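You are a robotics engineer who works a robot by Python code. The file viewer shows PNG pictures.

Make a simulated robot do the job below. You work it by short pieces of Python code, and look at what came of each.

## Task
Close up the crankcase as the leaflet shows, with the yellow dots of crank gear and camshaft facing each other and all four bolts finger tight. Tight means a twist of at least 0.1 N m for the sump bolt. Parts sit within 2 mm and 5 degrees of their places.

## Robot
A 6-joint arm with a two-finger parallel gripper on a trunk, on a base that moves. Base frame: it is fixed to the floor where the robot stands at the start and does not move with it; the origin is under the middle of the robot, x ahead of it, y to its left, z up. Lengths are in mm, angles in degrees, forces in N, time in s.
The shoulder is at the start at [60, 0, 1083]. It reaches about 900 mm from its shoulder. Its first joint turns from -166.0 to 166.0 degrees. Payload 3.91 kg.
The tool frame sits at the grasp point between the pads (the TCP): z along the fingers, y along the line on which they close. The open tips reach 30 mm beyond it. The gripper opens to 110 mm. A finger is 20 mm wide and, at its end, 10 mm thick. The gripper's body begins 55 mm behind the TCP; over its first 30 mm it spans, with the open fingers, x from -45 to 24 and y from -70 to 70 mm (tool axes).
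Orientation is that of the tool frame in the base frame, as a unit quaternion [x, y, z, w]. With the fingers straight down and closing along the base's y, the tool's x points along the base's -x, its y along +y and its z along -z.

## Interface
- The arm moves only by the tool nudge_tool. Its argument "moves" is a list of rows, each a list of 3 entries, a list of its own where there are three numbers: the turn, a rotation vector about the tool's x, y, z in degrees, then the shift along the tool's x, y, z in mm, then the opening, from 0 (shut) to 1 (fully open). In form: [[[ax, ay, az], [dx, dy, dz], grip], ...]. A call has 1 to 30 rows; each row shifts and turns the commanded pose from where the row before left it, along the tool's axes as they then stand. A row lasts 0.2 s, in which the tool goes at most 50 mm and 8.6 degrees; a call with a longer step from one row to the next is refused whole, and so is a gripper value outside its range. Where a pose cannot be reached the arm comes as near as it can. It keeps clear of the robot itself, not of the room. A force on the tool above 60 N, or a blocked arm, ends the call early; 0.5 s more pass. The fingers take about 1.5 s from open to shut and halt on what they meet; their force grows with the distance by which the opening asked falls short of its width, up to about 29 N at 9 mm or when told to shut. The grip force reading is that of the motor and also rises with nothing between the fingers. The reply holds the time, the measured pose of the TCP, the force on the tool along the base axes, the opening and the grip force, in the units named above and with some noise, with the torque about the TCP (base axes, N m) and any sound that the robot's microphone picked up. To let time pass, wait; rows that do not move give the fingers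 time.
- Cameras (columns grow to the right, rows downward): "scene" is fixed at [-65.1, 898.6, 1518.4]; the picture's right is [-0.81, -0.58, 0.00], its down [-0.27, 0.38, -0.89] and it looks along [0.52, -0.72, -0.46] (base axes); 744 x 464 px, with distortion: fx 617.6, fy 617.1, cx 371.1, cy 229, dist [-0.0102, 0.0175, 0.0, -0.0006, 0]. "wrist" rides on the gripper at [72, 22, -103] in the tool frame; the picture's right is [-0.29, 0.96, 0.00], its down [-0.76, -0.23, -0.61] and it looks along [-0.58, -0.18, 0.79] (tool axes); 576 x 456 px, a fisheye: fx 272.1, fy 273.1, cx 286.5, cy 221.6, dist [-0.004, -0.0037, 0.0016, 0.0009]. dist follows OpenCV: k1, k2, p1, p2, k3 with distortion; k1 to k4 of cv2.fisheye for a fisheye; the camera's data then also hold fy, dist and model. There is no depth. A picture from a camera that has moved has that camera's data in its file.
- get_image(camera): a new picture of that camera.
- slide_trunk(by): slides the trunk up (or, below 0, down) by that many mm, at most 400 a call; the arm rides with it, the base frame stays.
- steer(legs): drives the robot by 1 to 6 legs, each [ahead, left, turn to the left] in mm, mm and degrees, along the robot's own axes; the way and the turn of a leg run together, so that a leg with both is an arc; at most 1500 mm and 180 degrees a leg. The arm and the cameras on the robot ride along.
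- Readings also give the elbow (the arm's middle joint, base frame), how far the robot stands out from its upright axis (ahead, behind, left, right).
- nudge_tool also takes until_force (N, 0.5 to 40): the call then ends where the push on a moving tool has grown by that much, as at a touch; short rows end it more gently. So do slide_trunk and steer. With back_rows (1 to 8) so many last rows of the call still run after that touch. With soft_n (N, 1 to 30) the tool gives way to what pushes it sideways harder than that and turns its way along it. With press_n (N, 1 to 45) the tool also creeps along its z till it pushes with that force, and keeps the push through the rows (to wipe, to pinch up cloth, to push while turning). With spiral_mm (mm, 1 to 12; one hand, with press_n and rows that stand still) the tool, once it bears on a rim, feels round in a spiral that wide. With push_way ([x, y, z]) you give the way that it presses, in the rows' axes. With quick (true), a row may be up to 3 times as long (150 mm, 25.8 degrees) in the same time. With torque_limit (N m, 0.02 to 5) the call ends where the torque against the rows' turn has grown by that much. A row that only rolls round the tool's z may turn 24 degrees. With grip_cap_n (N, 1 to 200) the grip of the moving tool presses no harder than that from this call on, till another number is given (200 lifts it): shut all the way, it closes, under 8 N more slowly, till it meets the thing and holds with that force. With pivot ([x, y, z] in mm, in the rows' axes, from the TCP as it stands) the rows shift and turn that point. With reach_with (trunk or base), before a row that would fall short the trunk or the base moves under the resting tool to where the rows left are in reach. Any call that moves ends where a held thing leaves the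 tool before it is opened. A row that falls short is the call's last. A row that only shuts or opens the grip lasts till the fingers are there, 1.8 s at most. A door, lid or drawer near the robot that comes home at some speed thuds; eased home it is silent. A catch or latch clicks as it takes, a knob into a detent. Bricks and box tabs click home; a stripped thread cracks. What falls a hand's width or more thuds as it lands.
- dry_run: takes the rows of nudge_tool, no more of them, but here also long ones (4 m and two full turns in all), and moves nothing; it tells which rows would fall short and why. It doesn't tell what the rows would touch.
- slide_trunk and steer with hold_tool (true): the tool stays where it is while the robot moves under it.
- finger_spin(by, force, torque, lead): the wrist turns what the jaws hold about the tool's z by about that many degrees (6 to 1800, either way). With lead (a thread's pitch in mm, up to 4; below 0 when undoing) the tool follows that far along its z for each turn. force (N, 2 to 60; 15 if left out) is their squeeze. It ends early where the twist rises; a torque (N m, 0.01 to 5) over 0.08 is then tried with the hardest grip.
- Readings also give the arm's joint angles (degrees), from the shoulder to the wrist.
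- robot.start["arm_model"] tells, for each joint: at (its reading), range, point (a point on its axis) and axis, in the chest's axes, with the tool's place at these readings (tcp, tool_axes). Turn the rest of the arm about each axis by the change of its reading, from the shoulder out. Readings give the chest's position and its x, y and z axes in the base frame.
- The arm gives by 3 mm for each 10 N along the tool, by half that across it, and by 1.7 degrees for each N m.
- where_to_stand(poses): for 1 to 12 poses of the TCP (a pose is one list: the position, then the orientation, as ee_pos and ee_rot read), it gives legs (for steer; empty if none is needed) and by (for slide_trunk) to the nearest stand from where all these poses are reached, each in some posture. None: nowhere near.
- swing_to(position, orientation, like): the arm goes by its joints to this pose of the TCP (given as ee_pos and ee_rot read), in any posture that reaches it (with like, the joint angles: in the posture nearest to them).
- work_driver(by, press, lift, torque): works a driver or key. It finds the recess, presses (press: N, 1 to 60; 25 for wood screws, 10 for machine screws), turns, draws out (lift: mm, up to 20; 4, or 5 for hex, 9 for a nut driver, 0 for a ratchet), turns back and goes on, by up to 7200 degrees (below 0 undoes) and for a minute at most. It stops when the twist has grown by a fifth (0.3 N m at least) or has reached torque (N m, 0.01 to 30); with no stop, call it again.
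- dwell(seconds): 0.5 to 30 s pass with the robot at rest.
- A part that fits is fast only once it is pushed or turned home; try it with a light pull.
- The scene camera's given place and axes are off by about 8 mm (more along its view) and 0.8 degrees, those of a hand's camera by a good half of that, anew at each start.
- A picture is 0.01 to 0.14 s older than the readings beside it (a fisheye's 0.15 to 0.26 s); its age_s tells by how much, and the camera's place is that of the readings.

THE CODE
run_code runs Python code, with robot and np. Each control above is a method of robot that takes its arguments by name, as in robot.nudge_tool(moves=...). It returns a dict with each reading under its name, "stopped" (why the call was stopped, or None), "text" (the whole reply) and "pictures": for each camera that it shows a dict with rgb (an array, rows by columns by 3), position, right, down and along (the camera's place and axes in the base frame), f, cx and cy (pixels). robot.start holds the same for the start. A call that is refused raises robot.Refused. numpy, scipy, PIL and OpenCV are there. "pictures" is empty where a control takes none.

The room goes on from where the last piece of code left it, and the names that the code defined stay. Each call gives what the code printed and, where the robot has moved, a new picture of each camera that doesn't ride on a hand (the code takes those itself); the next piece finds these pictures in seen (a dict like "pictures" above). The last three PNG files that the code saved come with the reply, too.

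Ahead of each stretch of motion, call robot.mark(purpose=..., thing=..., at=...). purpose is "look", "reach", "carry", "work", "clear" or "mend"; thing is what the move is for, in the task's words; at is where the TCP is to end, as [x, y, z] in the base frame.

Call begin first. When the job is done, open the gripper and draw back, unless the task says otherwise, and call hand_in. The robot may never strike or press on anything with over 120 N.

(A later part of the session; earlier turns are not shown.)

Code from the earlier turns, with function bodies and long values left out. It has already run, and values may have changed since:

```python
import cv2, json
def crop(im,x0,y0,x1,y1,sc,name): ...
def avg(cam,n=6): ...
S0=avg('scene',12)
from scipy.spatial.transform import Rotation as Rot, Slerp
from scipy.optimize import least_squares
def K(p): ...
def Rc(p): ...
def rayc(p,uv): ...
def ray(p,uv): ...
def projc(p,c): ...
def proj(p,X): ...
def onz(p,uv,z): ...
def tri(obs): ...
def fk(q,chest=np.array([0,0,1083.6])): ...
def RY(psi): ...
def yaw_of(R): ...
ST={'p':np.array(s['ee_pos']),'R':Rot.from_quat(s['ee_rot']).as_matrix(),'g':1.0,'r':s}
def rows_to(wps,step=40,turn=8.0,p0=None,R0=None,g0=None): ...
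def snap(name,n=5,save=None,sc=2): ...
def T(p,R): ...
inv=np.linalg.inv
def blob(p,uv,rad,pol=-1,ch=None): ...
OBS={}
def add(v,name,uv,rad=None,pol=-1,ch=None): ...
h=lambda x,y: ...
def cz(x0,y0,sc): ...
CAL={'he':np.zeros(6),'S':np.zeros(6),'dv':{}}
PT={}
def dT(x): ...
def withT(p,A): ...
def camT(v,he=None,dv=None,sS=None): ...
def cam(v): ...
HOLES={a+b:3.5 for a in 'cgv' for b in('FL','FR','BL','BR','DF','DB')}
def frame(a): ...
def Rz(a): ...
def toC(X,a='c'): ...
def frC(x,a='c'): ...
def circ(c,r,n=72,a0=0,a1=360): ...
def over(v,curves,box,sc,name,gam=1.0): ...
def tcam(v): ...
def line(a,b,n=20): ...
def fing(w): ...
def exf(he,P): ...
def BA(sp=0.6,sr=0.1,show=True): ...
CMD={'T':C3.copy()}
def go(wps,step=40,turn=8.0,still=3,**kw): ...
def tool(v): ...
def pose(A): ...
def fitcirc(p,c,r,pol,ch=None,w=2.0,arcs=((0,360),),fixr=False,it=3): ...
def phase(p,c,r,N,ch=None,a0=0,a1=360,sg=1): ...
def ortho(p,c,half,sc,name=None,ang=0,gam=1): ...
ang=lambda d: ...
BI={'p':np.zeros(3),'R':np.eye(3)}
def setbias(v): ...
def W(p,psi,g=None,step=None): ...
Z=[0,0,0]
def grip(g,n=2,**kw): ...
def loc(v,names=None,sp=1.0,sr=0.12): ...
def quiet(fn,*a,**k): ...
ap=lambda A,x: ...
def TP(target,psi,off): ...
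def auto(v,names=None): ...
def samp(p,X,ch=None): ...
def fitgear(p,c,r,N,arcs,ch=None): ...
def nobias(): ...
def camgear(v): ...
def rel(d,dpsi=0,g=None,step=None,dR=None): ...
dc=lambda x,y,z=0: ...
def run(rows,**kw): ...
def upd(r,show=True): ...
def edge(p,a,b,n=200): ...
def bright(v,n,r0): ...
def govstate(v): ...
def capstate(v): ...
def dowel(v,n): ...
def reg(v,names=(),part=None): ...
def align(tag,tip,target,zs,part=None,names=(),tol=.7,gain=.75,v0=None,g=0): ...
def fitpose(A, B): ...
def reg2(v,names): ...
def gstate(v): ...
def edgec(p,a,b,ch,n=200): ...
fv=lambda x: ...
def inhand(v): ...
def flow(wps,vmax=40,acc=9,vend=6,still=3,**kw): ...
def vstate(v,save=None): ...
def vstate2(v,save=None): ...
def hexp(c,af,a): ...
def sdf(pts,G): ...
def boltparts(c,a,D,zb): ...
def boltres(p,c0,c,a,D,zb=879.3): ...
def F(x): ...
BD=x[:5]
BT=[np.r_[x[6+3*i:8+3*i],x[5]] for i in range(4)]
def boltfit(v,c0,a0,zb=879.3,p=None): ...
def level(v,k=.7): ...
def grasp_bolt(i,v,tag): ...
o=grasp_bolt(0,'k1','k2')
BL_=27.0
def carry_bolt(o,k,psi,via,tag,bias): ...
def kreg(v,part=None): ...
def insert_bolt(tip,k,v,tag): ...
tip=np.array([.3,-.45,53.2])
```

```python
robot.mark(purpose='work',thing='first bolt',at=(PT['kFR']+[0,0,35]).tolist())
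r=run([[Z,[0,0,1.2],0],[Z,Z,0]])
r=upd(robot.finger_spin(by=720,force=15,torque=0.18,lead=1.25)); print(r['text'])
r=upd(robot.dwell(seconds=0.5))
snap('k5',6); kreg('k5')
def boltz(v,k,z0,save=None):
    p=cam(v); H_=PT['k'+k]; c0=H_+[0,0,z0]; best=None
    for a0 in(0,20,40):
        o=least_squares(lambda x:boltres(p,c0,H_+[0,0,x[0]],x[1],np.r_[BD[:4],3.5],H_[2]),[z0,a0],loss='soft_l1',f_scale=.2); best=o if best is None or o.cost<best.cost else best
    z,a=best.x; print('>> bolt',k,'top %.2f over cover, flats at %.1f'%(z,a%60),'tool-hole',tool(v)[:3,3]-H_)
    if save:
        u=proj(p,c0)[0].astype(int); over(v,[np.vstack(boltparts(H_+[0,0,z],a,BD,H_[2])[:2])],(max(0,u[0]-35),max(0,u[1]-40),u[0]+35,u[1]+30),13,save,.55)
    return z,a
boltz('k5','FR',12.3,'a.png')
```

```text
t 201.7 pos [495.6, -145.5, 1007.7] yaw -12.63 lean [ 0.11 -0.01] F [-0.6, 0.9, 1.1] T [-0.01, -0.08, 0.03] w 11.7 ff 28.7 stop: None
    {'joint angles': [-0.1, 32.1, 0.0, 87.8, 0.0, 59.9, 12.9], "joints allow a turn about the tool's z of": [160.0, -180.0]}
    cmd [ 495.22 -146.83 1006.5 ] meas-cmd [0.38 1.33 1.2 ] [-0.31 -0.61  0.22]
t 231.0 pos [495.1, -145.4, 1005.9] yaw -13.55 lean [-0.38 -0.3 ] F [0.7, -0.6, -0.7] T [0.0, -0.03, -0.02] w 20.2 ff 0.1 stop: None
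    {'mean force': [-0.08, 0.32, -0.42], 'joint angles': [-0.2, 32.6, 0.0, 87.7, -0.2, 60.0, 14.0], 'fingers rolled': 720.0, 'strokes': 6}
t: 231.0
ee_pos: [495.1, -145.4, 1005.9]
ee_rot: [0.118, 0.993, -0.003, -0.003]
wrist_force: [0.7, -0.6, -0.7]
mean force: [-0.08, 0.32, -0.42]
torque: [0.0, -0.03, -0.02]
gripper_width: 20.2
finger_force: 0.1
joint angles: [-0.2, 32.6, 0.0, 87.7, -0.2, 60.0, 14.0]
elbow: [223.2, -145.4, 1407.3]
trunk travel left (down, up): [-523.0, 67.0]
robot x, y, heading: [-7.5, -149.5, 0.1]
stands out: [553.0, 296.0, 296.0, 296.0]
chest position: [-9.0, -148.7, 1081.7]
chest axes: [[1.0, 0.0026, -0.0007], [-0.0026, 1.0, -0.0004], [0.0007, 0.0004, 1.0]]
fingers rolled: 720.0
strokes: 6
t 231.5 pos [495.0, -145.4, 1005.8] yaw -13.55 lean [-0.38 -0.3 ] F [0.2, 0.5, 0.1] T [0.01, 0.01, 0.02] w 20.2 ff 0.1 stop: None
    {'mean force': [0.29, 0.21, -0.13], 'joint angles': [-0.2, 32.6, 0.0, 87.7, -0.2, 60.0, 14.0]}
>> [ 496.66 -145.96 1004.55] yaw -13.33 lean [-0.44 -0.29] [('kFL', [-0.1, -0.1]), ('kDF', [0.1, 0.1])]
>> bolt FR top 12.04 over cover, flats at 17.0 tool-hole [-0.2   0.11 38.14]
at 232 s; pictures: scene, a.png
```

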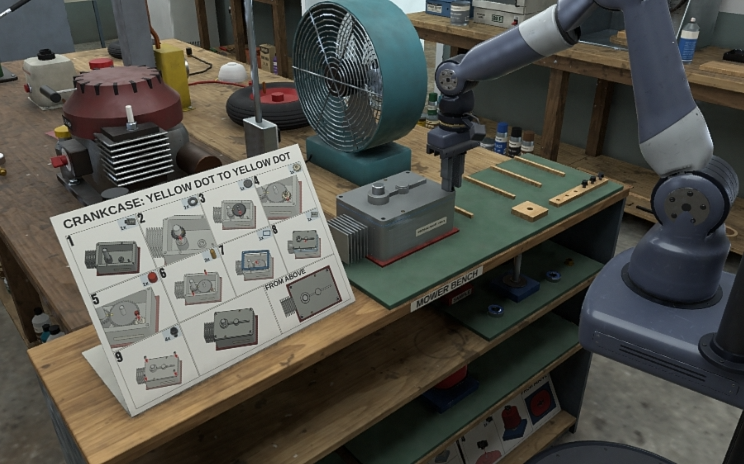

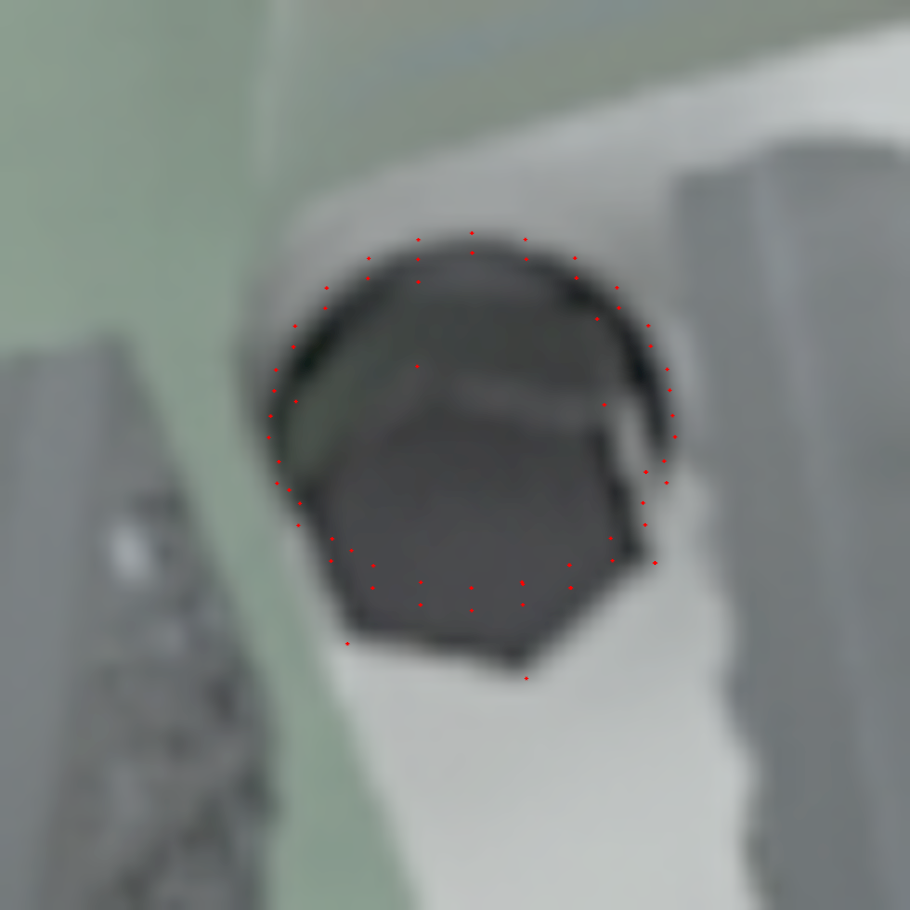

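```python
r=upd(robot.finger_spin(by=1440,force=15,torque=0.18,lead=1.25)); print(r['text'])
r=upd(robot.dwell(seconds=0.5))
snap('k6',6,'b.png'); kreg('k6'); boltz('k6','FR',9.3,'a.png')
```

```text
t 266.2 pos [495.8, -145.4, 1003.6] yaw -26.60 lean [-1.08 -0.57] F [-0.1, 0.2, -0.4] T [-0.04, 0.01, 0.03] w 20.6 ff 0.0 stop: the twist at the wrist rose to the torque asked for
    {'mean force': [-0.19, 0.12, -0.37], 'joint angles': [-0.4, 33.2, 0.0, 87.0, -0.6, 60.9, 27.5], 'fingers rolled': 730.0, 'strokes': 7}
t: 266.2
ee_pos: [495.8, -145.4, 1003.6]
ee_rot: [0.23, 0.973, -0.007, -0.008]
wrist_force: [-0.1, 0.2, -0.4]
mean force: [-0.19, 0.12, -0.37]
torque: [-0.04, 0.01, 0.03]
gripper_width: 20.6
finger_force: 0.0
joint angles: [-0.4, 33.2, 0.0, 87.0, -0.6, 60.9, 27.5]
elbow: [226.1, -143.9, 1401.1]
trunk travel left (down, up): [-523.0, 67.0]
robot x, y, heading: [-7.6, -149.5, 0.1]
stands out: [556.0, 296.0, 296.0, 296.0]
chest position: [-9.0, -148.7, 1081.7]
chest axes: [[1.0, 0.0027, -0.0008], [-0.0027, 1.0, -0.0004], [0.0008, 0.0004, 1.0]]
fingers rolled: 730.0
strokes: 7
stopped: the twist at the wrist rose to the torque asked for
t 266.7 pos [495.8, -145.4, 1003.5] yaw -26.60 lean [-1.08 -0.57] F [1.1, 0.2, 0.4] T [0.0, 0.0, 0.0] w 20.6 ff 0.1 stop: None
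    {'mean force': [0.03, 0.07, 0.09], 'joint angles': [-0.4, 33.2, 0.0, 87.0, -0.7, 60.9, 27.5]}
>> [ 498.13 -145.73 1002.35] yaw -26.39 lean [-1.22 -0.53] [('kBL', [0.1, -0.0]), ('kDF', [-0.0, 0.0])]
>> bolt FR top 9.38 over cover, flats at 9.5 tool-hole [ 1.27  0.35 35.94]
at 267 s; pictures: scene, b.png, a.png
```

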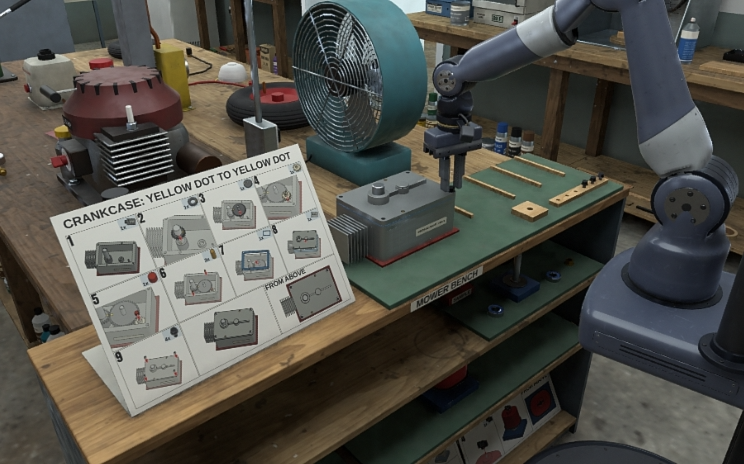

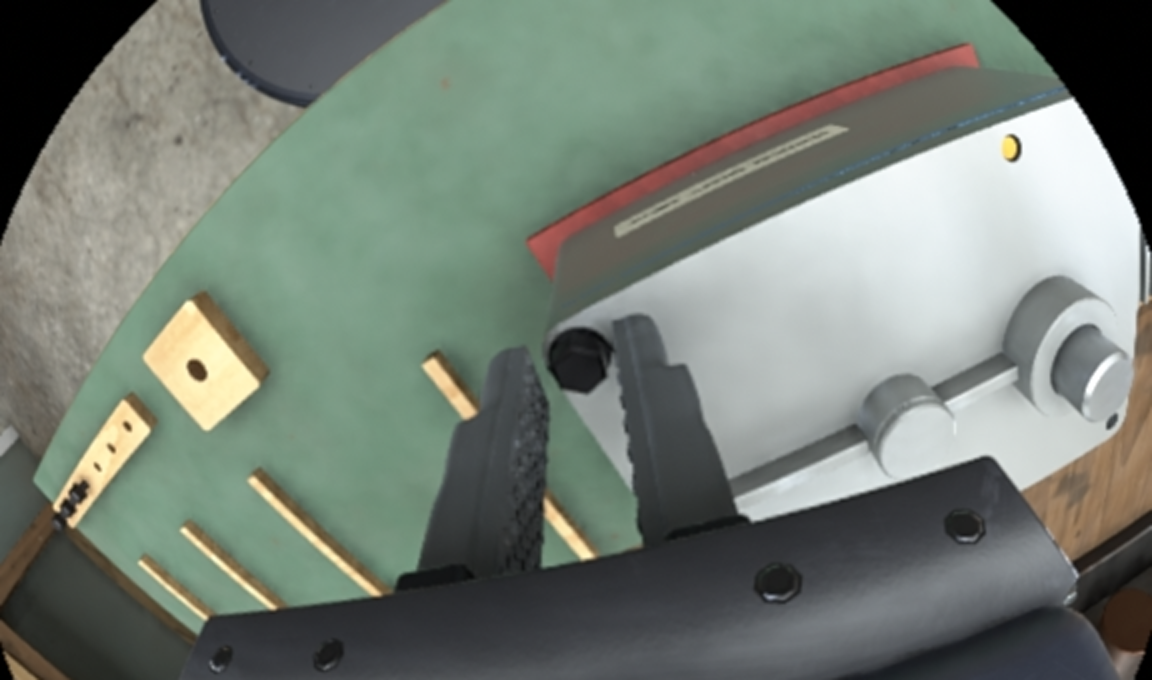

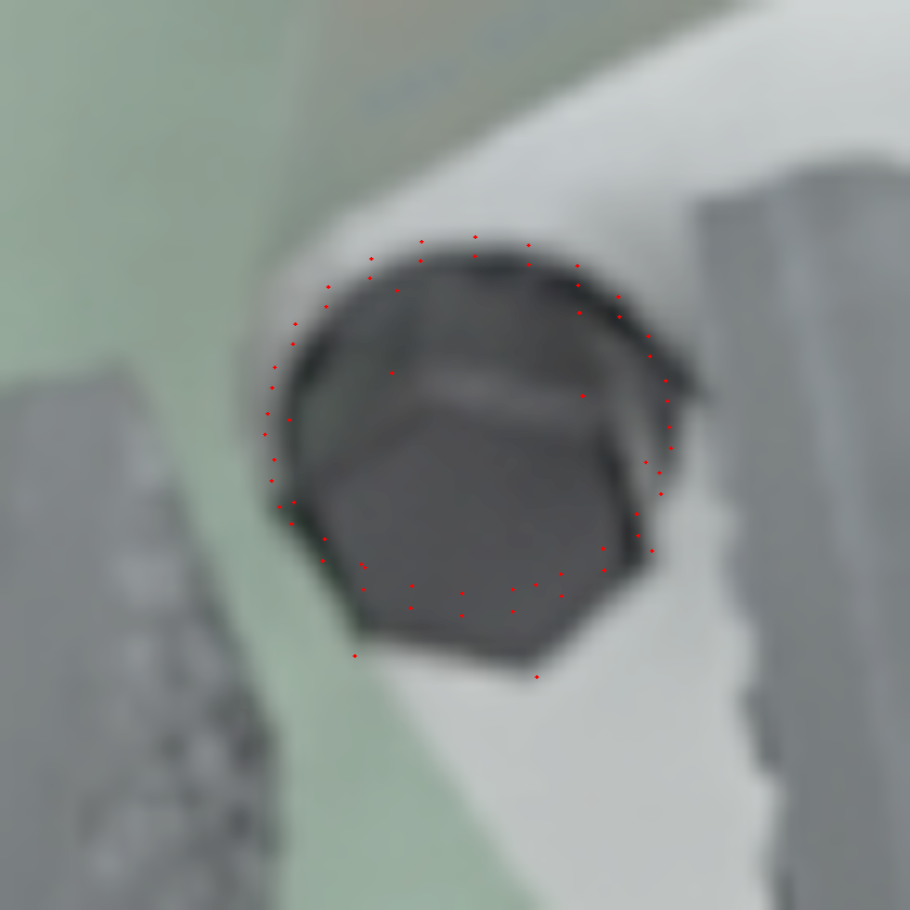

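```python
def sync():
    CMD['T']=T(ST['p']-[.5,1.2,0],ST['R']); ST['g']=ST['r']['gripper_width']/110
def fetch_bolt(i,via,tag):
    sync(); robot.mark(purpose='clear',thing='bolt',at=(ST['p']+[0,0,30]).tolist())
    r=go([rel([0,0,8],0,ST['g'],8),rel([0,0,26],0,.22,18)],still=0)
    BI['p']=np.array([2.5,-.5,0]); BI['R']=np.eye(3)
    Pb=BT[i]+[0,.35,25.4]; robot.mark(purpose='reach',thing='next bolt',at=Pb.tolist())
    r=flow([W(p_,a_,.22) for p_,a_ in via]+[W(Pb+[10,20,55],-13.2,.22),W(Pb+[0,0,18],-13.2,.22)],vmax=44,acc=11)
    snap(tag,6,'a.png'); reg(tag); c_,a_=boltfit(tag,BT[i],16.8); print(c_-BT[i],a_,ap(inv(tool(tag)),c_)); return c_
HOLES.pop('kFR'); HOLES['r3']=3.9
c_=fetch_bolt(1,[([470,-205,1035],-23)],'l1')
print(fitcirc(cam('l1'),PT['r3'],3.9,1,w=1.3),PT['r3'])
```

```text
t 267.5 pos [497.1, -144.6, 1028.9] yaw -26.49 lean [-1.1  -0.68] F [-0.3, -0.2, 0.2] T [-0.02, 0.01, 0.03] w 23.8 ff 0.2 stop: None
    {'joint angles': [-0.6, 31.0, 0.0, 85.5, -0.7, 64.7, 27.6], "joints allow a turn about the tool's z of": [140.0, -200.0]}
    cmd [ 495.3 -146.6 1029.5] meas-cmd [ 1.8  2.  -0.6] [-0.11  0.03  0.11]
t 271.5 pos [331.9, -520.8, 939.6] yaw -13.10 lean [-0.01 -0.11] F [0.0, 0.8, 0.2] T [-0.02, 0.0, -0.01] w 23.8 ff 0.0 stop: None
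    {'mean force': [0.07, 0.03, 0.04], 'joint angles': [53.1, 41.6, 0.0, 86.3, -0.1, 52.0, -39.7], "joints allow a turn about the tool's z of": [210.0, -130.0]}
    cmd [ 329.83 -520.3   940.27] meas-cmd [ 2.07 -0.5  -0.67] [-0.11  0.01  0.1 ]
l1 ['r1 r4.26 d[-0.  0.]', 'r2 r4.29 d[0. 0.]', 'r3 r4.23 d[-0.  -0.1]']
dv [ 1.   -1.09  2.47  0.01 -0.03  0.04] rms 0.06
>> [ 333.09 -521.27  937.75] yaw -13.16 lean [-0.06 -0.06]
[-0.18  0.27  0.  ] 16.407264203662155 [ 0.96  0.21 40.88]
(array([ 340.8 , -486.11,  879.24]), np.float64(4.227270208178139), np.float64(0.04364804924286479)) [ 340.8  -486.05  879.24]
at 272 s; pictures: scene, a.png
```

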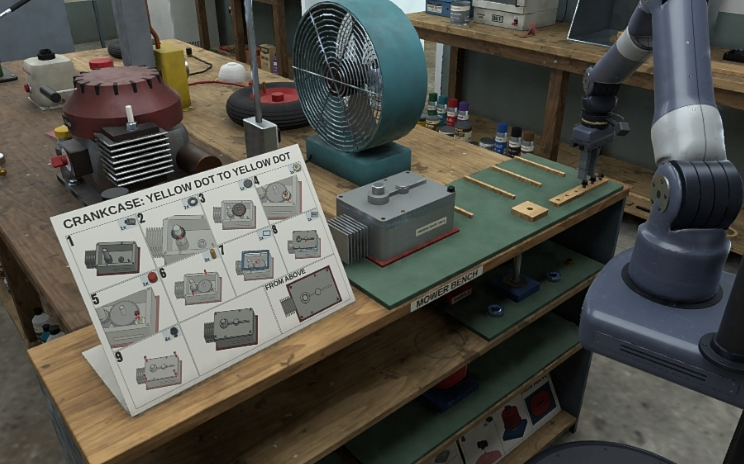

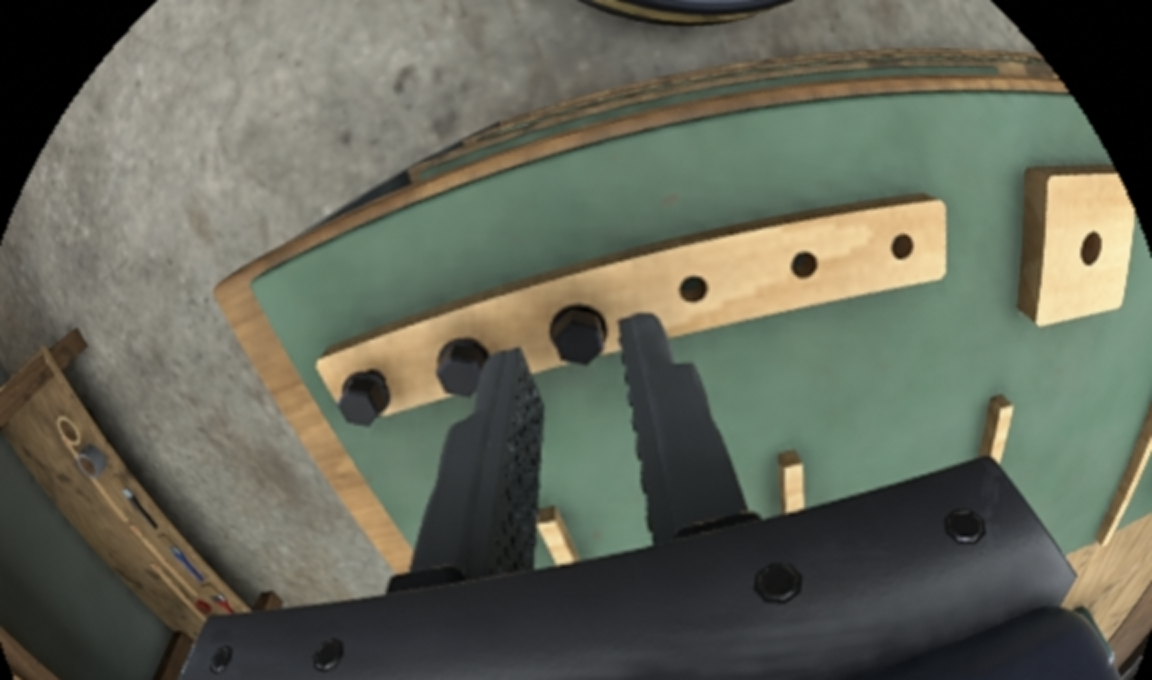

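```python
HOLES['r3']=4.27; BT[1]=(BT[1]+c_)/2
o=grasp_bolt(1,'l1','l2')
tip=carry_bolt(o,'BL',55,[([385,-420,1015],-2),([520,-220,1068],25),([632,-50,1066],48)],'l3',[1.5,1.0,0])
```

```text
>> off [ 0.85  0.45 15.48]
t 272.6 pos [332.3, -518.6, 923.7] yaw -13.10 lean [-0.01 -0.11] F [-0.4, -0.2, 0.6] T [0.01, 0.02, 0.01] w 23.8 ff 0.1 stop: None
    {'mean force': [-0.09, 0.15, -0.08], 'joint angles': [52.9, 43.1, 0.0, 87.1, -0.1, 49.7, -39.5], "joints allow a turn about the tool's z of": [210.0, -130.0]}
    cmd [ 329.27 -519.84  924.8 ] meas-cmd [ 3.03  1.24 -1.1 ] [-0.16  0.06  0.1 ]
['r1', 'r2', 'r3'] [ 333.19 -518.67  921.84] yaw -13.23 lean [-0.11 -0.01]
>> off [ 0.34 -2.14 -0.43]
t 273.5 pos [330.9, -520.6, 924.1] yaw -13.10 lean [-0.01 -0.11] F [0.5, -0.3, -0.2] T [-0.02, -0.03, -0.03] w 23.8 ff 0.1 stop: None
    {'mean force': [0.09, -0.06, 0.01], 'joint angles': [53.1, 43.1, 0.0, 86.9, -0.1, 49.9, -39.7], "joints allow a turn about the tool's z of": [210.0, -130.0]}
    cmd [ 328.66 -521.35  925.13] meas-cmd [ 2.24  0.75 -1.03] [-0.16  0.06  0.1 ]
['r1', 'r2', 'r3'] [ 332.72 -520.34  922.88] yaw -13.19 lean [-0.07 -0.08]
>> off [ 0.28 -0.38  0.61]
t 274.7 pos [330.7, -520.2, 923.6] yaw -13.10 lean [-0.01 -0.11] F [0.2, -0.6, 0.7] T [0.04, 0.03, 0.01] w 11.7 ff 29.0 stop: None
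    {'mean force': [0.07, -0.3, 0.09], 'joint angles': [53.1, 43.2, 0.0, 86.9, -0.1, 49.8, -39.6], "joints allow a turn about the tool's z of": [210.0, -130.0]}
    cmd [ 328.66 -521.35  925.13] meas-cmd [ 2.04  1.15 -1.53] [-0.16  0.06  0.1 ]
>> held [ 0.03 -1.01 25.61]
t 280.6 pos [667.1, 12.2, 1029.2] yaw 55.03 lean [-0.52  0.5 ] F [0.3, -0.5, -0.7] T [-0.01, 0.03, -0.02] w 11.7 ff 28.8 stop: None
    {'mean force': [-0.3, 0.02, -0.47], 'joint angles': [-14.1, 60.4, 0.0, 33.8, 0.7, 86.0, -40.6], "joints allow a turn about the tool's z of": [210.0, -130.0]}
    cmd [ 664.04   10.05 1028.87] meas-cmd [3.06 2.15 0.33] [0.2  0.02 0.18]
>> [ 665.64   11.65 1027.29] yaw 55.11 lean [-0.27  0.51] [('kFL', [-0.1, -0.1]), ('kDB', [0.0, -0.1]), ('kBL', [0.1, 0.2])]
>> err [-0.15  1.07  8.41]
at 281 s; pictures: scene, b.png, a.png
```

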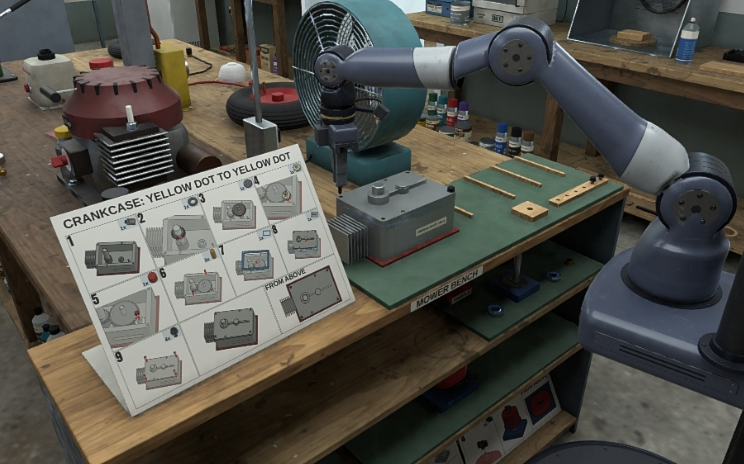

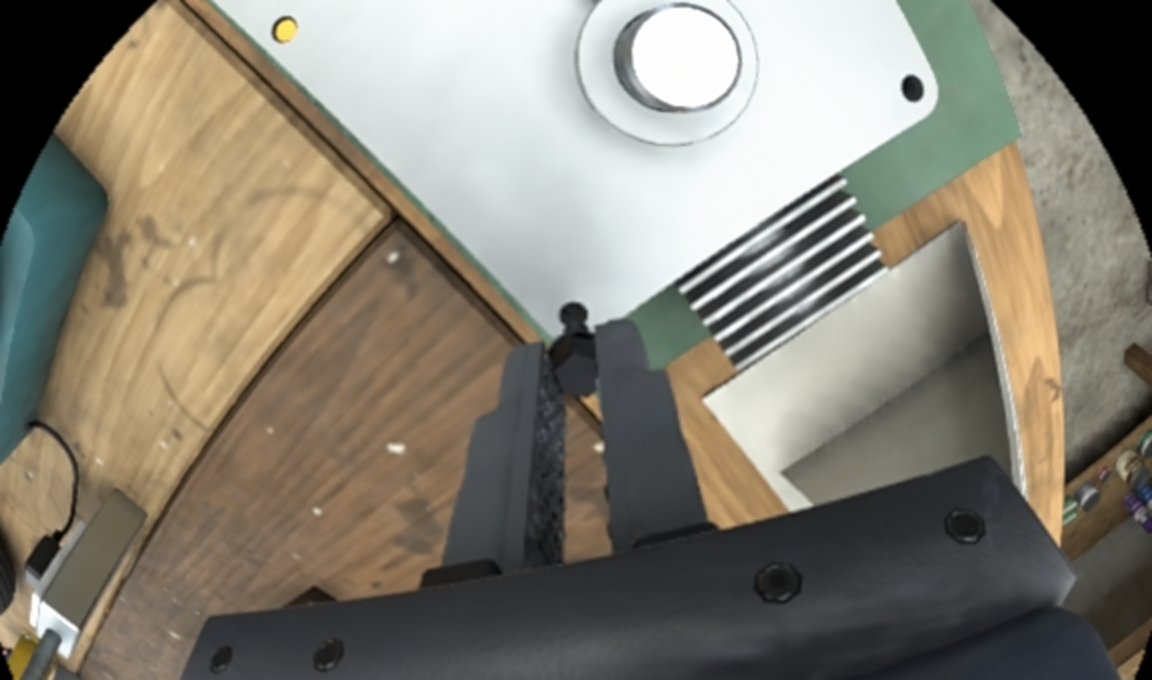

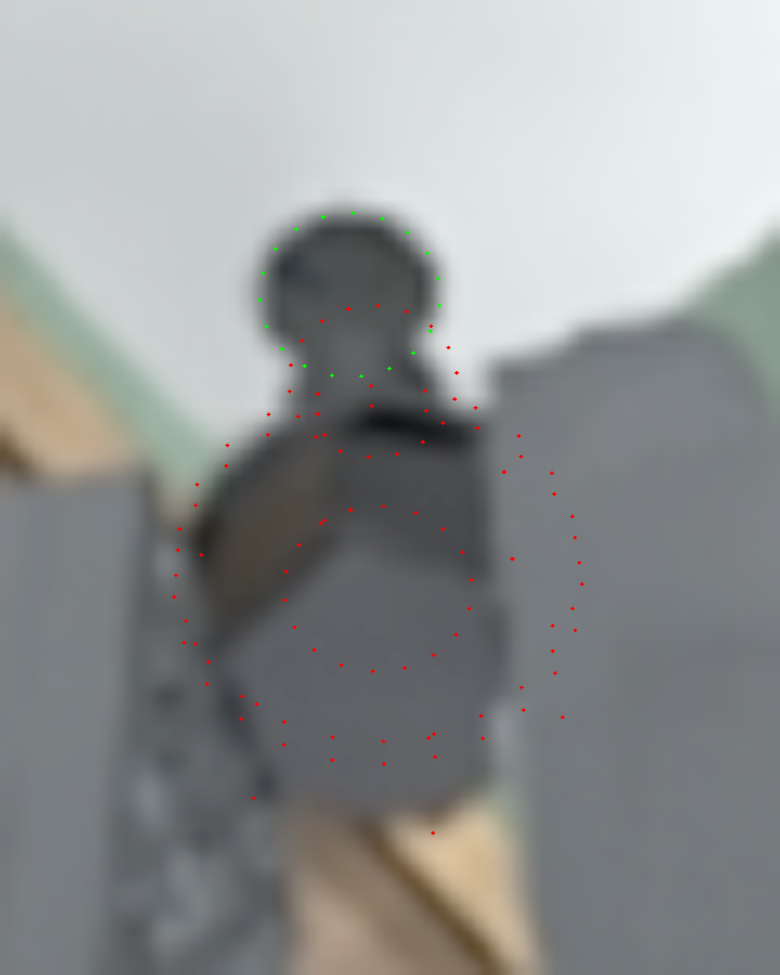

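```python
def insert_bolt(tip,k,v,tag):
    H_=PT['k'+k]; e=ap(tool(v),tip)-H_
    for i,z in enumerate((4,2.5,2)):
        if i and np.hypot(*e[:2])<.8: break
        dR=level(v,.55) if i==0 and np.degrees(np.hypot(*tool(v)[:2,2]))>.35 else None
        sh=np.zeros(3) if dR is None else np.cross(np.radians(dR),[0,0,-tip[2]])
        r=go([rel([-e[0]*.7-sh[0],-e[1]*.7-sh[1],z-e[2]],0,0,4,dR=dR)]); v=tag+str(i); snap(v,4); kreg(v,'k'+k); e=ap(tool(v),tip)-H_; print('>> err',e)
    assert np.hypot(*e[:2])<1.1
    r=go([rel([-e[0]*.5,-e[1]*.5,-1.5],0,0,2),rel([-e[0]*.5,-e[1]*.5,-e[2]-19],0,0,1.8)],until_force=4)
    snap(tag+'i',5); kreg(tag+'i'); e=ap(tool(tag+'i'),tip)-H_; print('>> in',e); return e
def spin_bolt(k,tag,name):
    robot.mark(purpose='work',thing=name,at=(PT['k'+k]+[0,0,35]).tolist())
    r=run([[Z,[0,0,1.2],0],[Z,Z,0]])
    r=upd(robot.finger_spin(by=1800,force=15,torque=0.18,lead=1.25))
    HOLES.pop('k'+k,None); snap(tag,6,'b.png'); kreg(tag); boltz(tag,k,9.3,'a.png'); return r
tip[1]=-.45
e=insert_bolt(tip,'BL','l3','l4')
assert -14<e[2]<-10.8
r=spin_bolt('BL','l5','second bolt')
```

```text
t 281.6 pos [666.9, 9.9, 1022.4] yaw 55.03 lean [-0.21  0.15] F [0.0, 0.5, 0.2] T [-0.02, 0.03, -0.01] w 11.7 ff 29.1 stop: None
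    {'mean force': [0.15, -0.04, -0.31], 'joint angles': [-14.2, 60.5, 0.0, 34.6, 0.2, 85.1, -40.5], "joints allow a turn about the tool's z of": [210.0, -130.0]}
    cmd [ 663.95    9.6  1024.46] meas-cmd [ 2.95  0.3  -2.06] [ 0.13 -0.14  0.18]
>> [ 665.28   10.69 1022.93] yaw 55.13 lean [-0.12 -0.01] [('kFL', [-0.2, -0.1]), ('kDB', [0.0, -0.1]), ('kBL', [0.1, 0.3])]
>> err [-0.29 -0.43  4.06]
t 284.5 pos [666.2, 11.2, 1008.2] yaw 55.03 lean [-0.31  0.1 ] F [-0.1, -0.6, 0.9] T [-0.02, 0.02, -0.04] w 11.7 ff 28.9 stop: stopped in row 12: the force on the tool changed by as much as was asked; the commanded pose now lies on the row's line, as far along as the tool got
    {'joint angles': [-14.2, 61.2, 0.0, 35.9, 0.2, 83.1, -40.5], "joints allow a turn about the tool's z of": [210.0, -130.0]}
    cmd [ 664.09    9.82 1008.2 ] meas-cmd [2.11 1.38 0.  ] [ 0.08 -0.04  0.18]
>> [ 665.45   10.17 1007.07] yaw 55.04 lean [-0.41  0.07] [('kFL', [0.0, -0.0]), ('kDB', [-0.0, 0.0])]
>> in [ -0.39  -0.87 -11.8 ]
t 284.9 pos [666.2, 11.2, 1008.1] yaw 55.03 lean [-0.31  0.1 ] F [-1.3, -0.2, 5.8] T [-0.06, 0.07, -0.06] w 11.7 ff 29.0 stop: None
    {'joint angles': [-14.2, 61.2, 0.0, 35.8, 0.2, 83.1, -40.5], "joints allow a turn about the tool's z of": [210.0, -130.0]}
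    cmd [ 664.09    9.82 1007.  ] meas-cmd [2.11 1.38 1.1 ] [ 0.08 -0.04  0.18]
t 341.3 pos [664.8, 10.5, 1003.5] yaw -136.06 lean [-1.    0.34] F [0.5, 0.2, 0.0] T [0.01, 0.01, 0.0] w 20.1 ff 0.0 stop: None
    {'mean force': [-0.3, 0.21, 0.1], 'joint angles': [-14.1, 61.9, 0.0, 35.2, 0.7, 83.8, 150.3], 'fingers rolled': 1630.0, 'strokes': 10}
>> [ 666.14   10.01 1002.94] yaw -136.12 lean [-1.01  0.34] [('kFL', [0.0, -0.0])]
>> bolt BL top 9.93 over cover, flats at 19.1 tool-hole [ 0.39 -0.74 36.68]
at 341 s; pictures: scene, b.png, a.png
```

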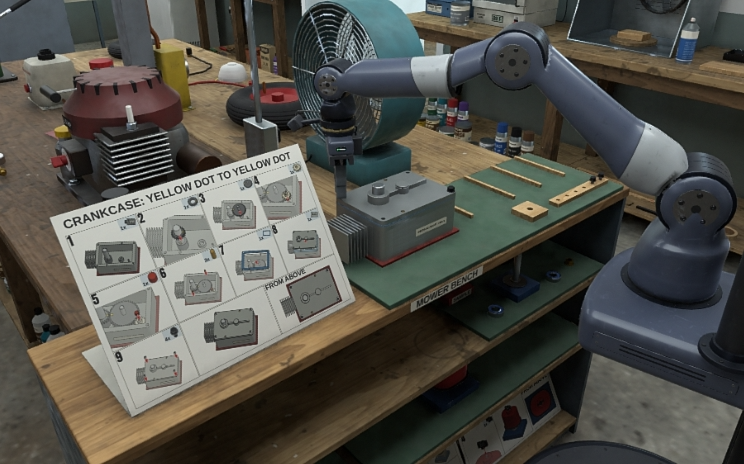

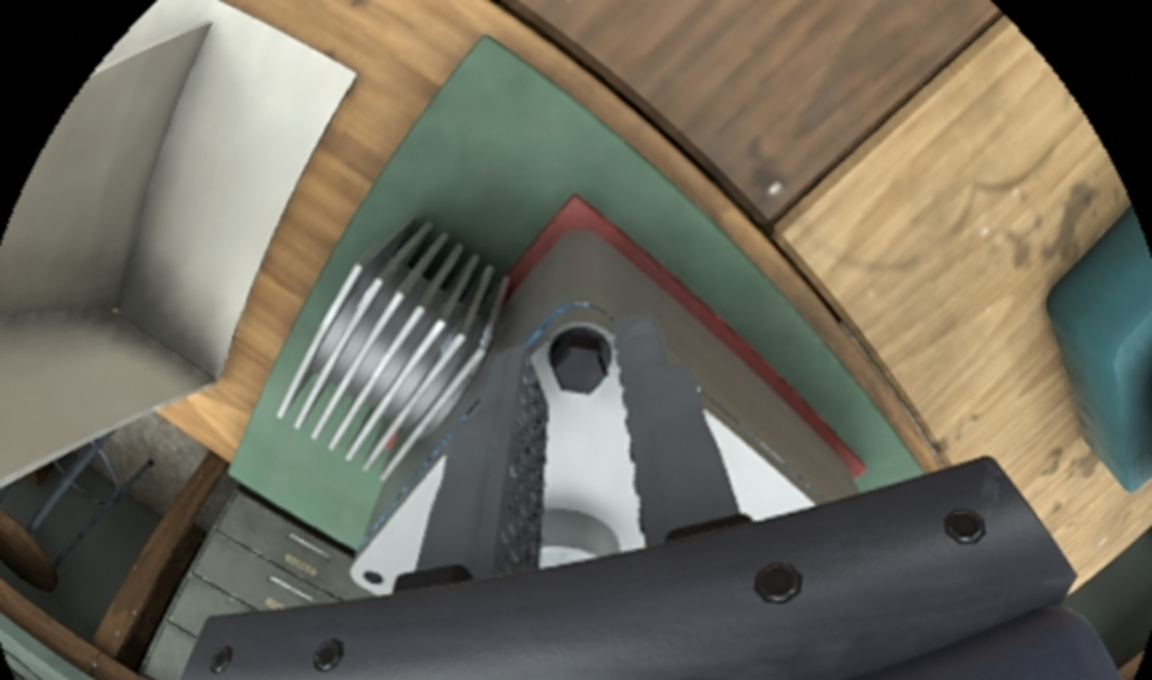

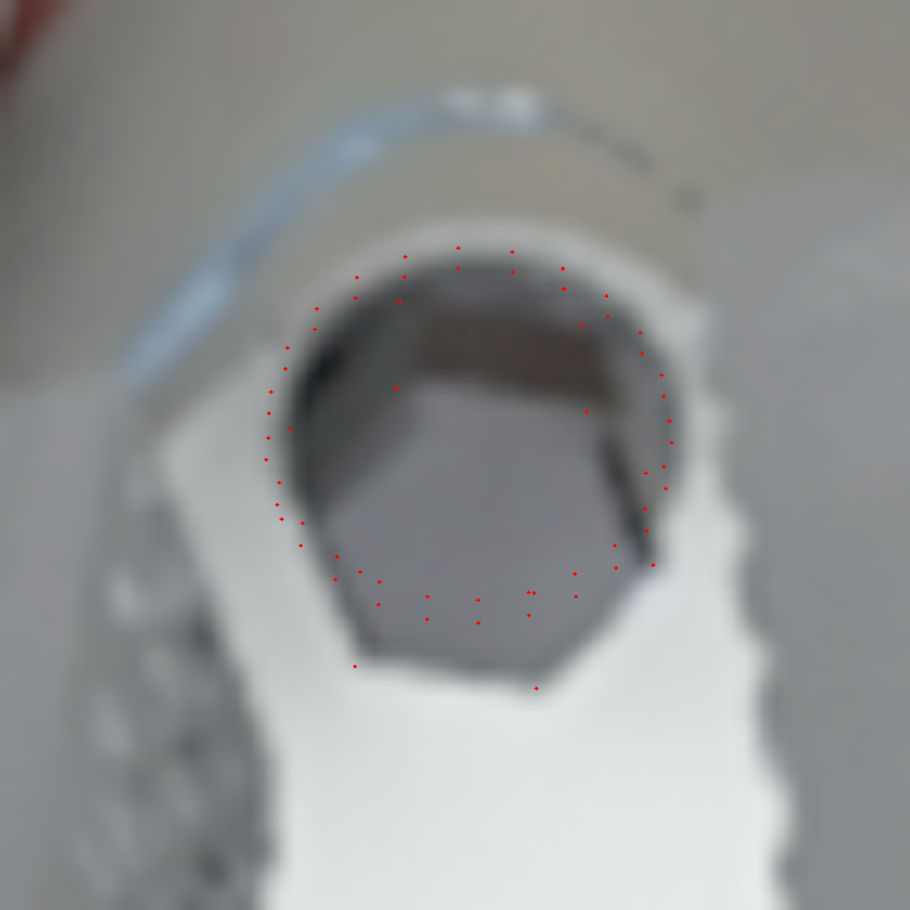

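```python
print(r['text'])
S4=avg('scene',4)
g0=cv2.cvtColor(S0['rgb'][140:420,45:330],cv2.COLOR_RGB2GRAY).astype(np.float32);g1=cv2.cvtColor(S4['rgb'][140:420,45:330],cv2.COLOR_RGB2GRAY).astype(np.float32); print(cv2.phaseCorrelate(g0,g1))
r=upd(robot.finger_spin(by=360,force=15,torque=0.18,lead=1.25))
snap('l6',6,'b.png'); kreg('l6'); boltz('l6','BL',9.3,'a.png')
```

```text
t: 341.3
ee_pos: [664.8, 10.5, 1003.5]
ee_rot: [0.927, 0.374, -0.007, -0.006]
wrist_force: [0.5, 0.2, 0.0]
mean force: [-0.3, 0.21, 0.1]
torque: [0.01, 0.01, 0.0]
gripper_width: 20.1
finger_force: 0.0
joint angles: [-14.1, 61.9, 0.0, 35.2, 0.7, 83.8, 150.3]
elbow: [349.2, -69.4, 1281.6]
trunk travel left (down, up): [-523.0, 67.0]
robot x, y, heading: [-7.6, -149.5, 0.1]
stands out: [770.0, 296.0, 296.0, 296.0]
chest position: [-8.5, -147.1, 1081.7]
chest axes: [[1.0, 0.0027, -0.0013], [-0.0027, 1.0, -0.0008], [0.0013, 0.0008, 1.0]]
fingers rolled: 1630.0
strokes: 10
((0.00026869996440836985, 0.001410692296047955), 0.9970169199837579)
t 359.8 pos [665.0, 10.9, 1003.3] yaw -136.46 lean [-1.17  0.15] F [1.3, 0.4, 0.1] T [-0.01, -0.01, 0.03] w 21.2 ff 0.1 stop: None
    {'mean force': [0.62, 0.22, 0.29], 'joint angles': [-14.2, 62.1, 0.0, 35.0, 0.5, 83.9, 150.7], 'fingers rolled': 360.0, 'strokes': 3}
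>> [ 666.1    10.05 1003.12] yaw -136.43 lean [-1.03  0.16] [('kFL', [0.0, 0.0])]
>> bolt BL top 9.54 over cover, flats at 16.5 tool-hole [ 0.34 -0.7  36.86]
at 360 s; pictures: scene, b.png, a.png
```

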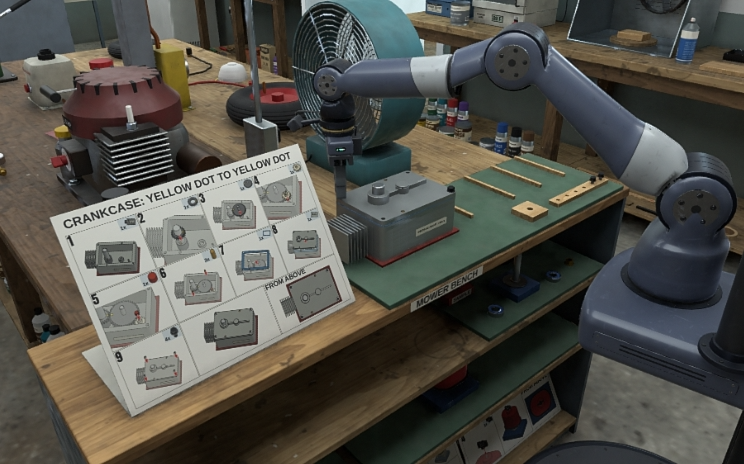

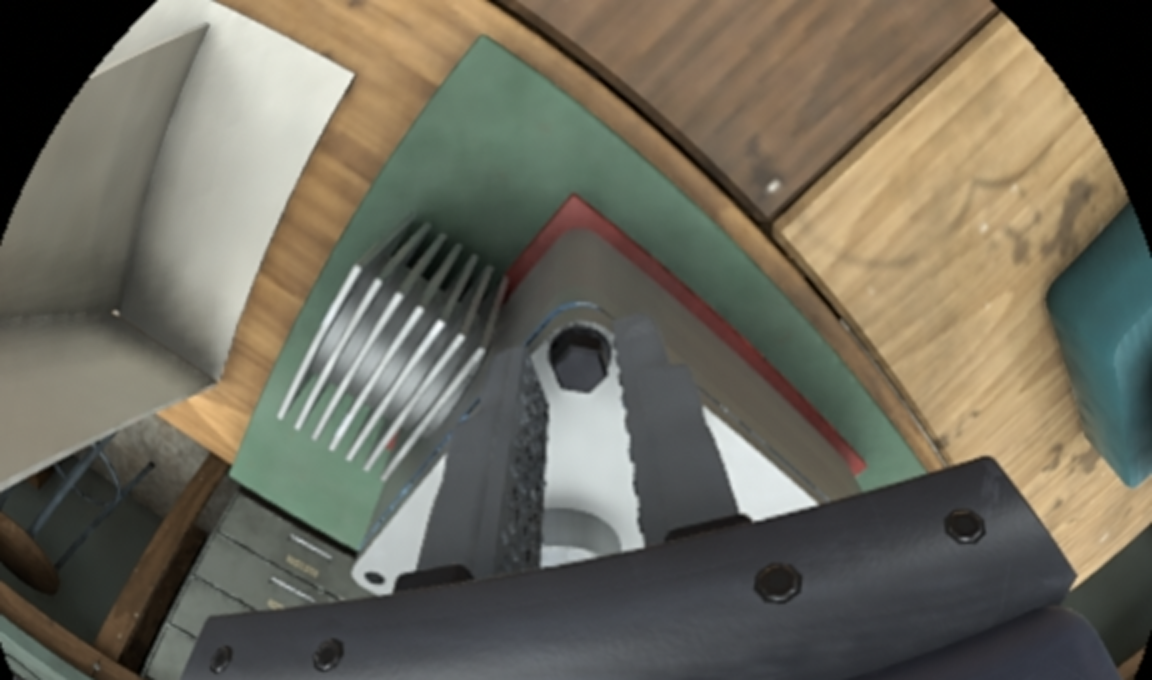

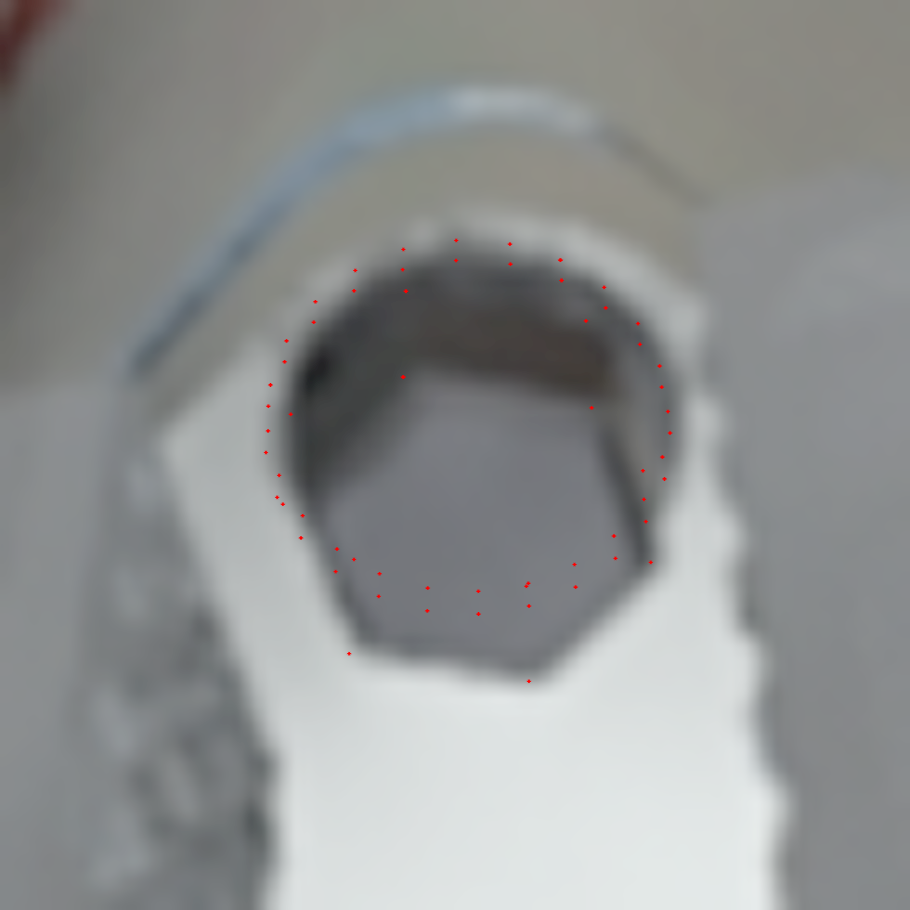

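```python
sync(); H_=PT['kBL']; setbias('l6'); BI['R']=np.eye(3); psi=-15
r=go([W(H_+[0,.3,34.8],psi,.195)],turn=8.4); snap('l7',6); kreg('l7'); z,a=boltz('l7','BL',9.3,'a.png'); print(ap(inv(tool('l7')),H_+[0,0,z]))
```

```text
tool [ 666.1    10.05 1003.12] yaw -136.43 lean [-1.03  0.16] bias [ 1.6   0.35 -0.18] [ 0.01 -0.14  0.03]
t 363.5 pos [665.3, 11.3, 1001.8] yaw -14.59 lean [0.26 0.2 ] F [-0.6, -0.2, -0.5] T [0.0, 0.01, 0.02] w 21.2 ff 0.1 stop: None
    {'mean force': [0.02, 0.13, 0.1], 'joint angles': [-14.4, 61.1, 0.0, 37.2, 0.1, 81.4, 29.2], "joints allow a turn about the tool's z of": [140.0, -200.0]}
    cmd [ 664.16   10.7  1001.24] meas-cmd [1.14 0.6  0.56] [ 0.2  -0.26  0.41]
>> [ 665.49   12.69 1001.03] yaw -14.47 lean [0.18 0.22] [('kBR', [0.1, 0.0]), ('kDB', [-0.0, -0.0])]
>> bolt BL top 9.63 over cover, flats at 17.0 tool-hole [-0.26  1.94 34.77]
[-0.69 -1.93 25.13]
at 364 s; pictures: scene, a.png
```

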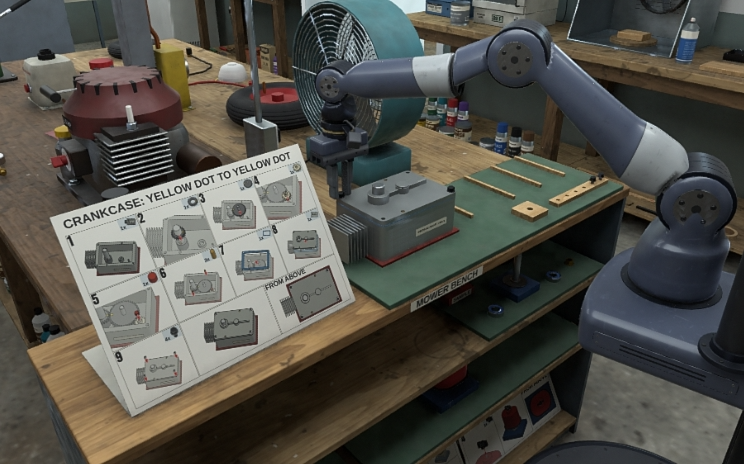

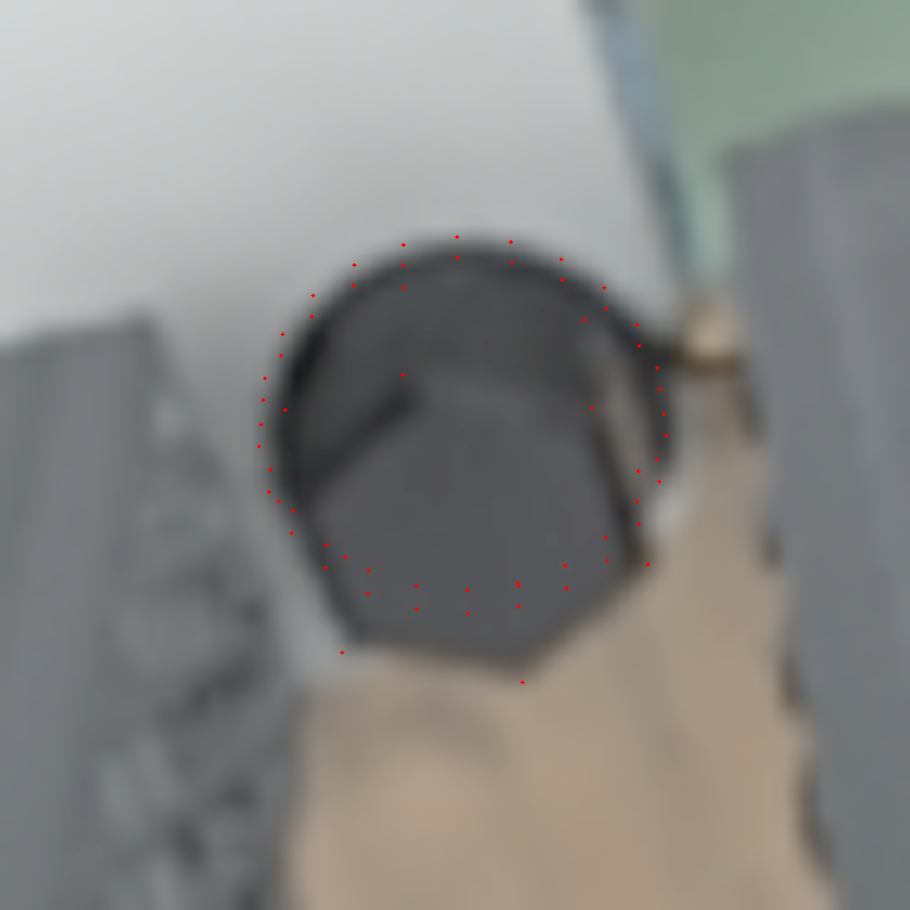

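```python
r=run([[Z,[-.4,-1.1,0],.195],[Z,Z,0],[Z,Z,0],[Z,Z,0]])
r=run([[[0,0,3],Z,0]]*3+[[Z,Z,0]]*2,torque_limit=0.3)
```

```text
t 364.6 pos [664.5, 10.7, 1001.6] yaw -14.59 lean [0.13 0.1 ] F [-0.1, -0.8, 0.0] T [-0.05, 0.06, 0.0] w 11.9 ff 29.1 stop: None
    {'mean force': [-0.3, -1.14, 0.64], 'joint angles': [-14.3, 61.1, 0.0, 37.2, 0.1, 81.5, 29.1], "joints allow a turn about the tool's z of": [140.0, -200.0]}
    cmd [ 664.26    9.53 1001.24] meas-cmd [0.24 1.17 0.36] [ 0.1  -0.13  0.41]
t 366.5 pos [664.9, 10.7, 1001.6] yaw -23.18 lean [ 0.09 -0.14] F [-1.2, -1.0, -0.6] T [-0.05, 0.02, 0.13] w 12.0 ff 28.6 stop: None
    {'mean force': [-1.44, -0.62, 0.23], 'joint angles': [-14.4, 61.3, 0.0, 36.7, -0.1, 82.0, 37.9], "joints allow a turn about the tool's z of": [130.0, -210.0]}
    cmd [ 664.26    9.53 1001.24] meas-cmd [0.64 1.17 0.36] [-0.14 -0.09  0.82]
at 367 s; pictures: scene
```

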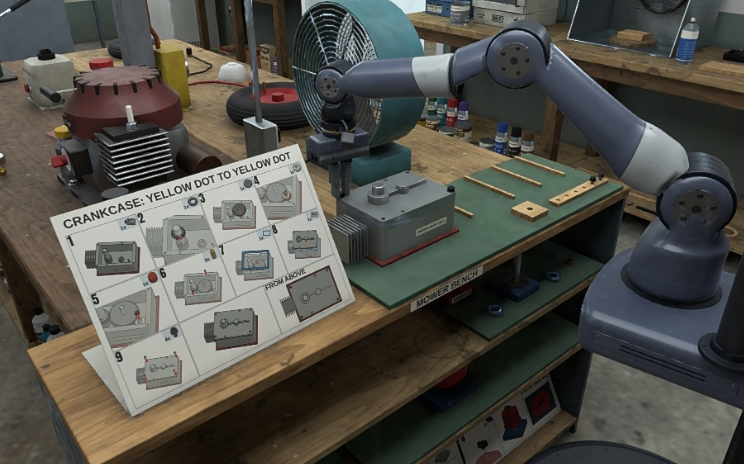

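```python
r=run([[[0,0,3],Z,0]]*2+[[Z,Z,0]]*2,torque_limit=0.3)
r=upd(robot.dwell(seconds=0.5)); print(r['text'])
```

```text
t 367.8 pos [665.0, 10.6, 1001.5] yaw -29.32 lean [ 0.22 -0.06] F [-2.3, -1.8, 0.8] T [0.11, -0.06, 0.14] w 12.0 ff 28.9 stop: None
    {'mean force': [-1.95, -1.13, 0.59], 'joint angles': [-14.4, 61.3, 0.0, 36.8, -0.1, 81.8, 43.8], "joints allow a turn about the tool's z of": [120.0, -210.0]}
    cmd [ 664.26    9.53 1001.24] meas-cmd [0.74 1.07 0.26] [-0.06 -0.22  0.68]
t 368.3 pos [665.0, 10.6, 1001.5] yaw -29.43 lean [ 0.22 -0.06] F [-2.1, -2.2, 0.7] T [-0.02, 0.04, 0.13] w 12.0 ff 29.0 stop: None
    {'mean force': [-1.29, -1.48, 0.39], 'joint angles': [-14.4, 61.3, 0.0, 36.7, -0.1, 81.9, 43.9]}
t: 368.3
ee_pos: [665.0, 10.6, 1001.5]
ee_rot: [0.254, 0.967, 0.0, 0.002]
wrist_force: [-2.1, -2.2, 0.7]
mean force: [-1.29, -1.48, 0.39]
torque: [-0.02, 0.04, 0.13]
gripper_width: 12.0
finger_force: 29.0
joint angles: [-14.4, 61.3, 0.0, 36.7, -0.1, 81.9, 43.9]
elbow: [346.0, -70.0, 1282.1]
trunk travel left (down, up): [-523.0, 67.0]
robot x, y, heading: [-7.6, -149.5, 0.1]
stands out: [724.0, 296.0, 296.0, 296.0]
chest position: [-8.6, -147.2, 1081.7]
chest axes: [[1.0, 0.0027, -0.0011], [-0.0027, 1.0, -0.0007], [0.0011, 0.0007, 1.0]]
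at 368 s; pictures: scene
```

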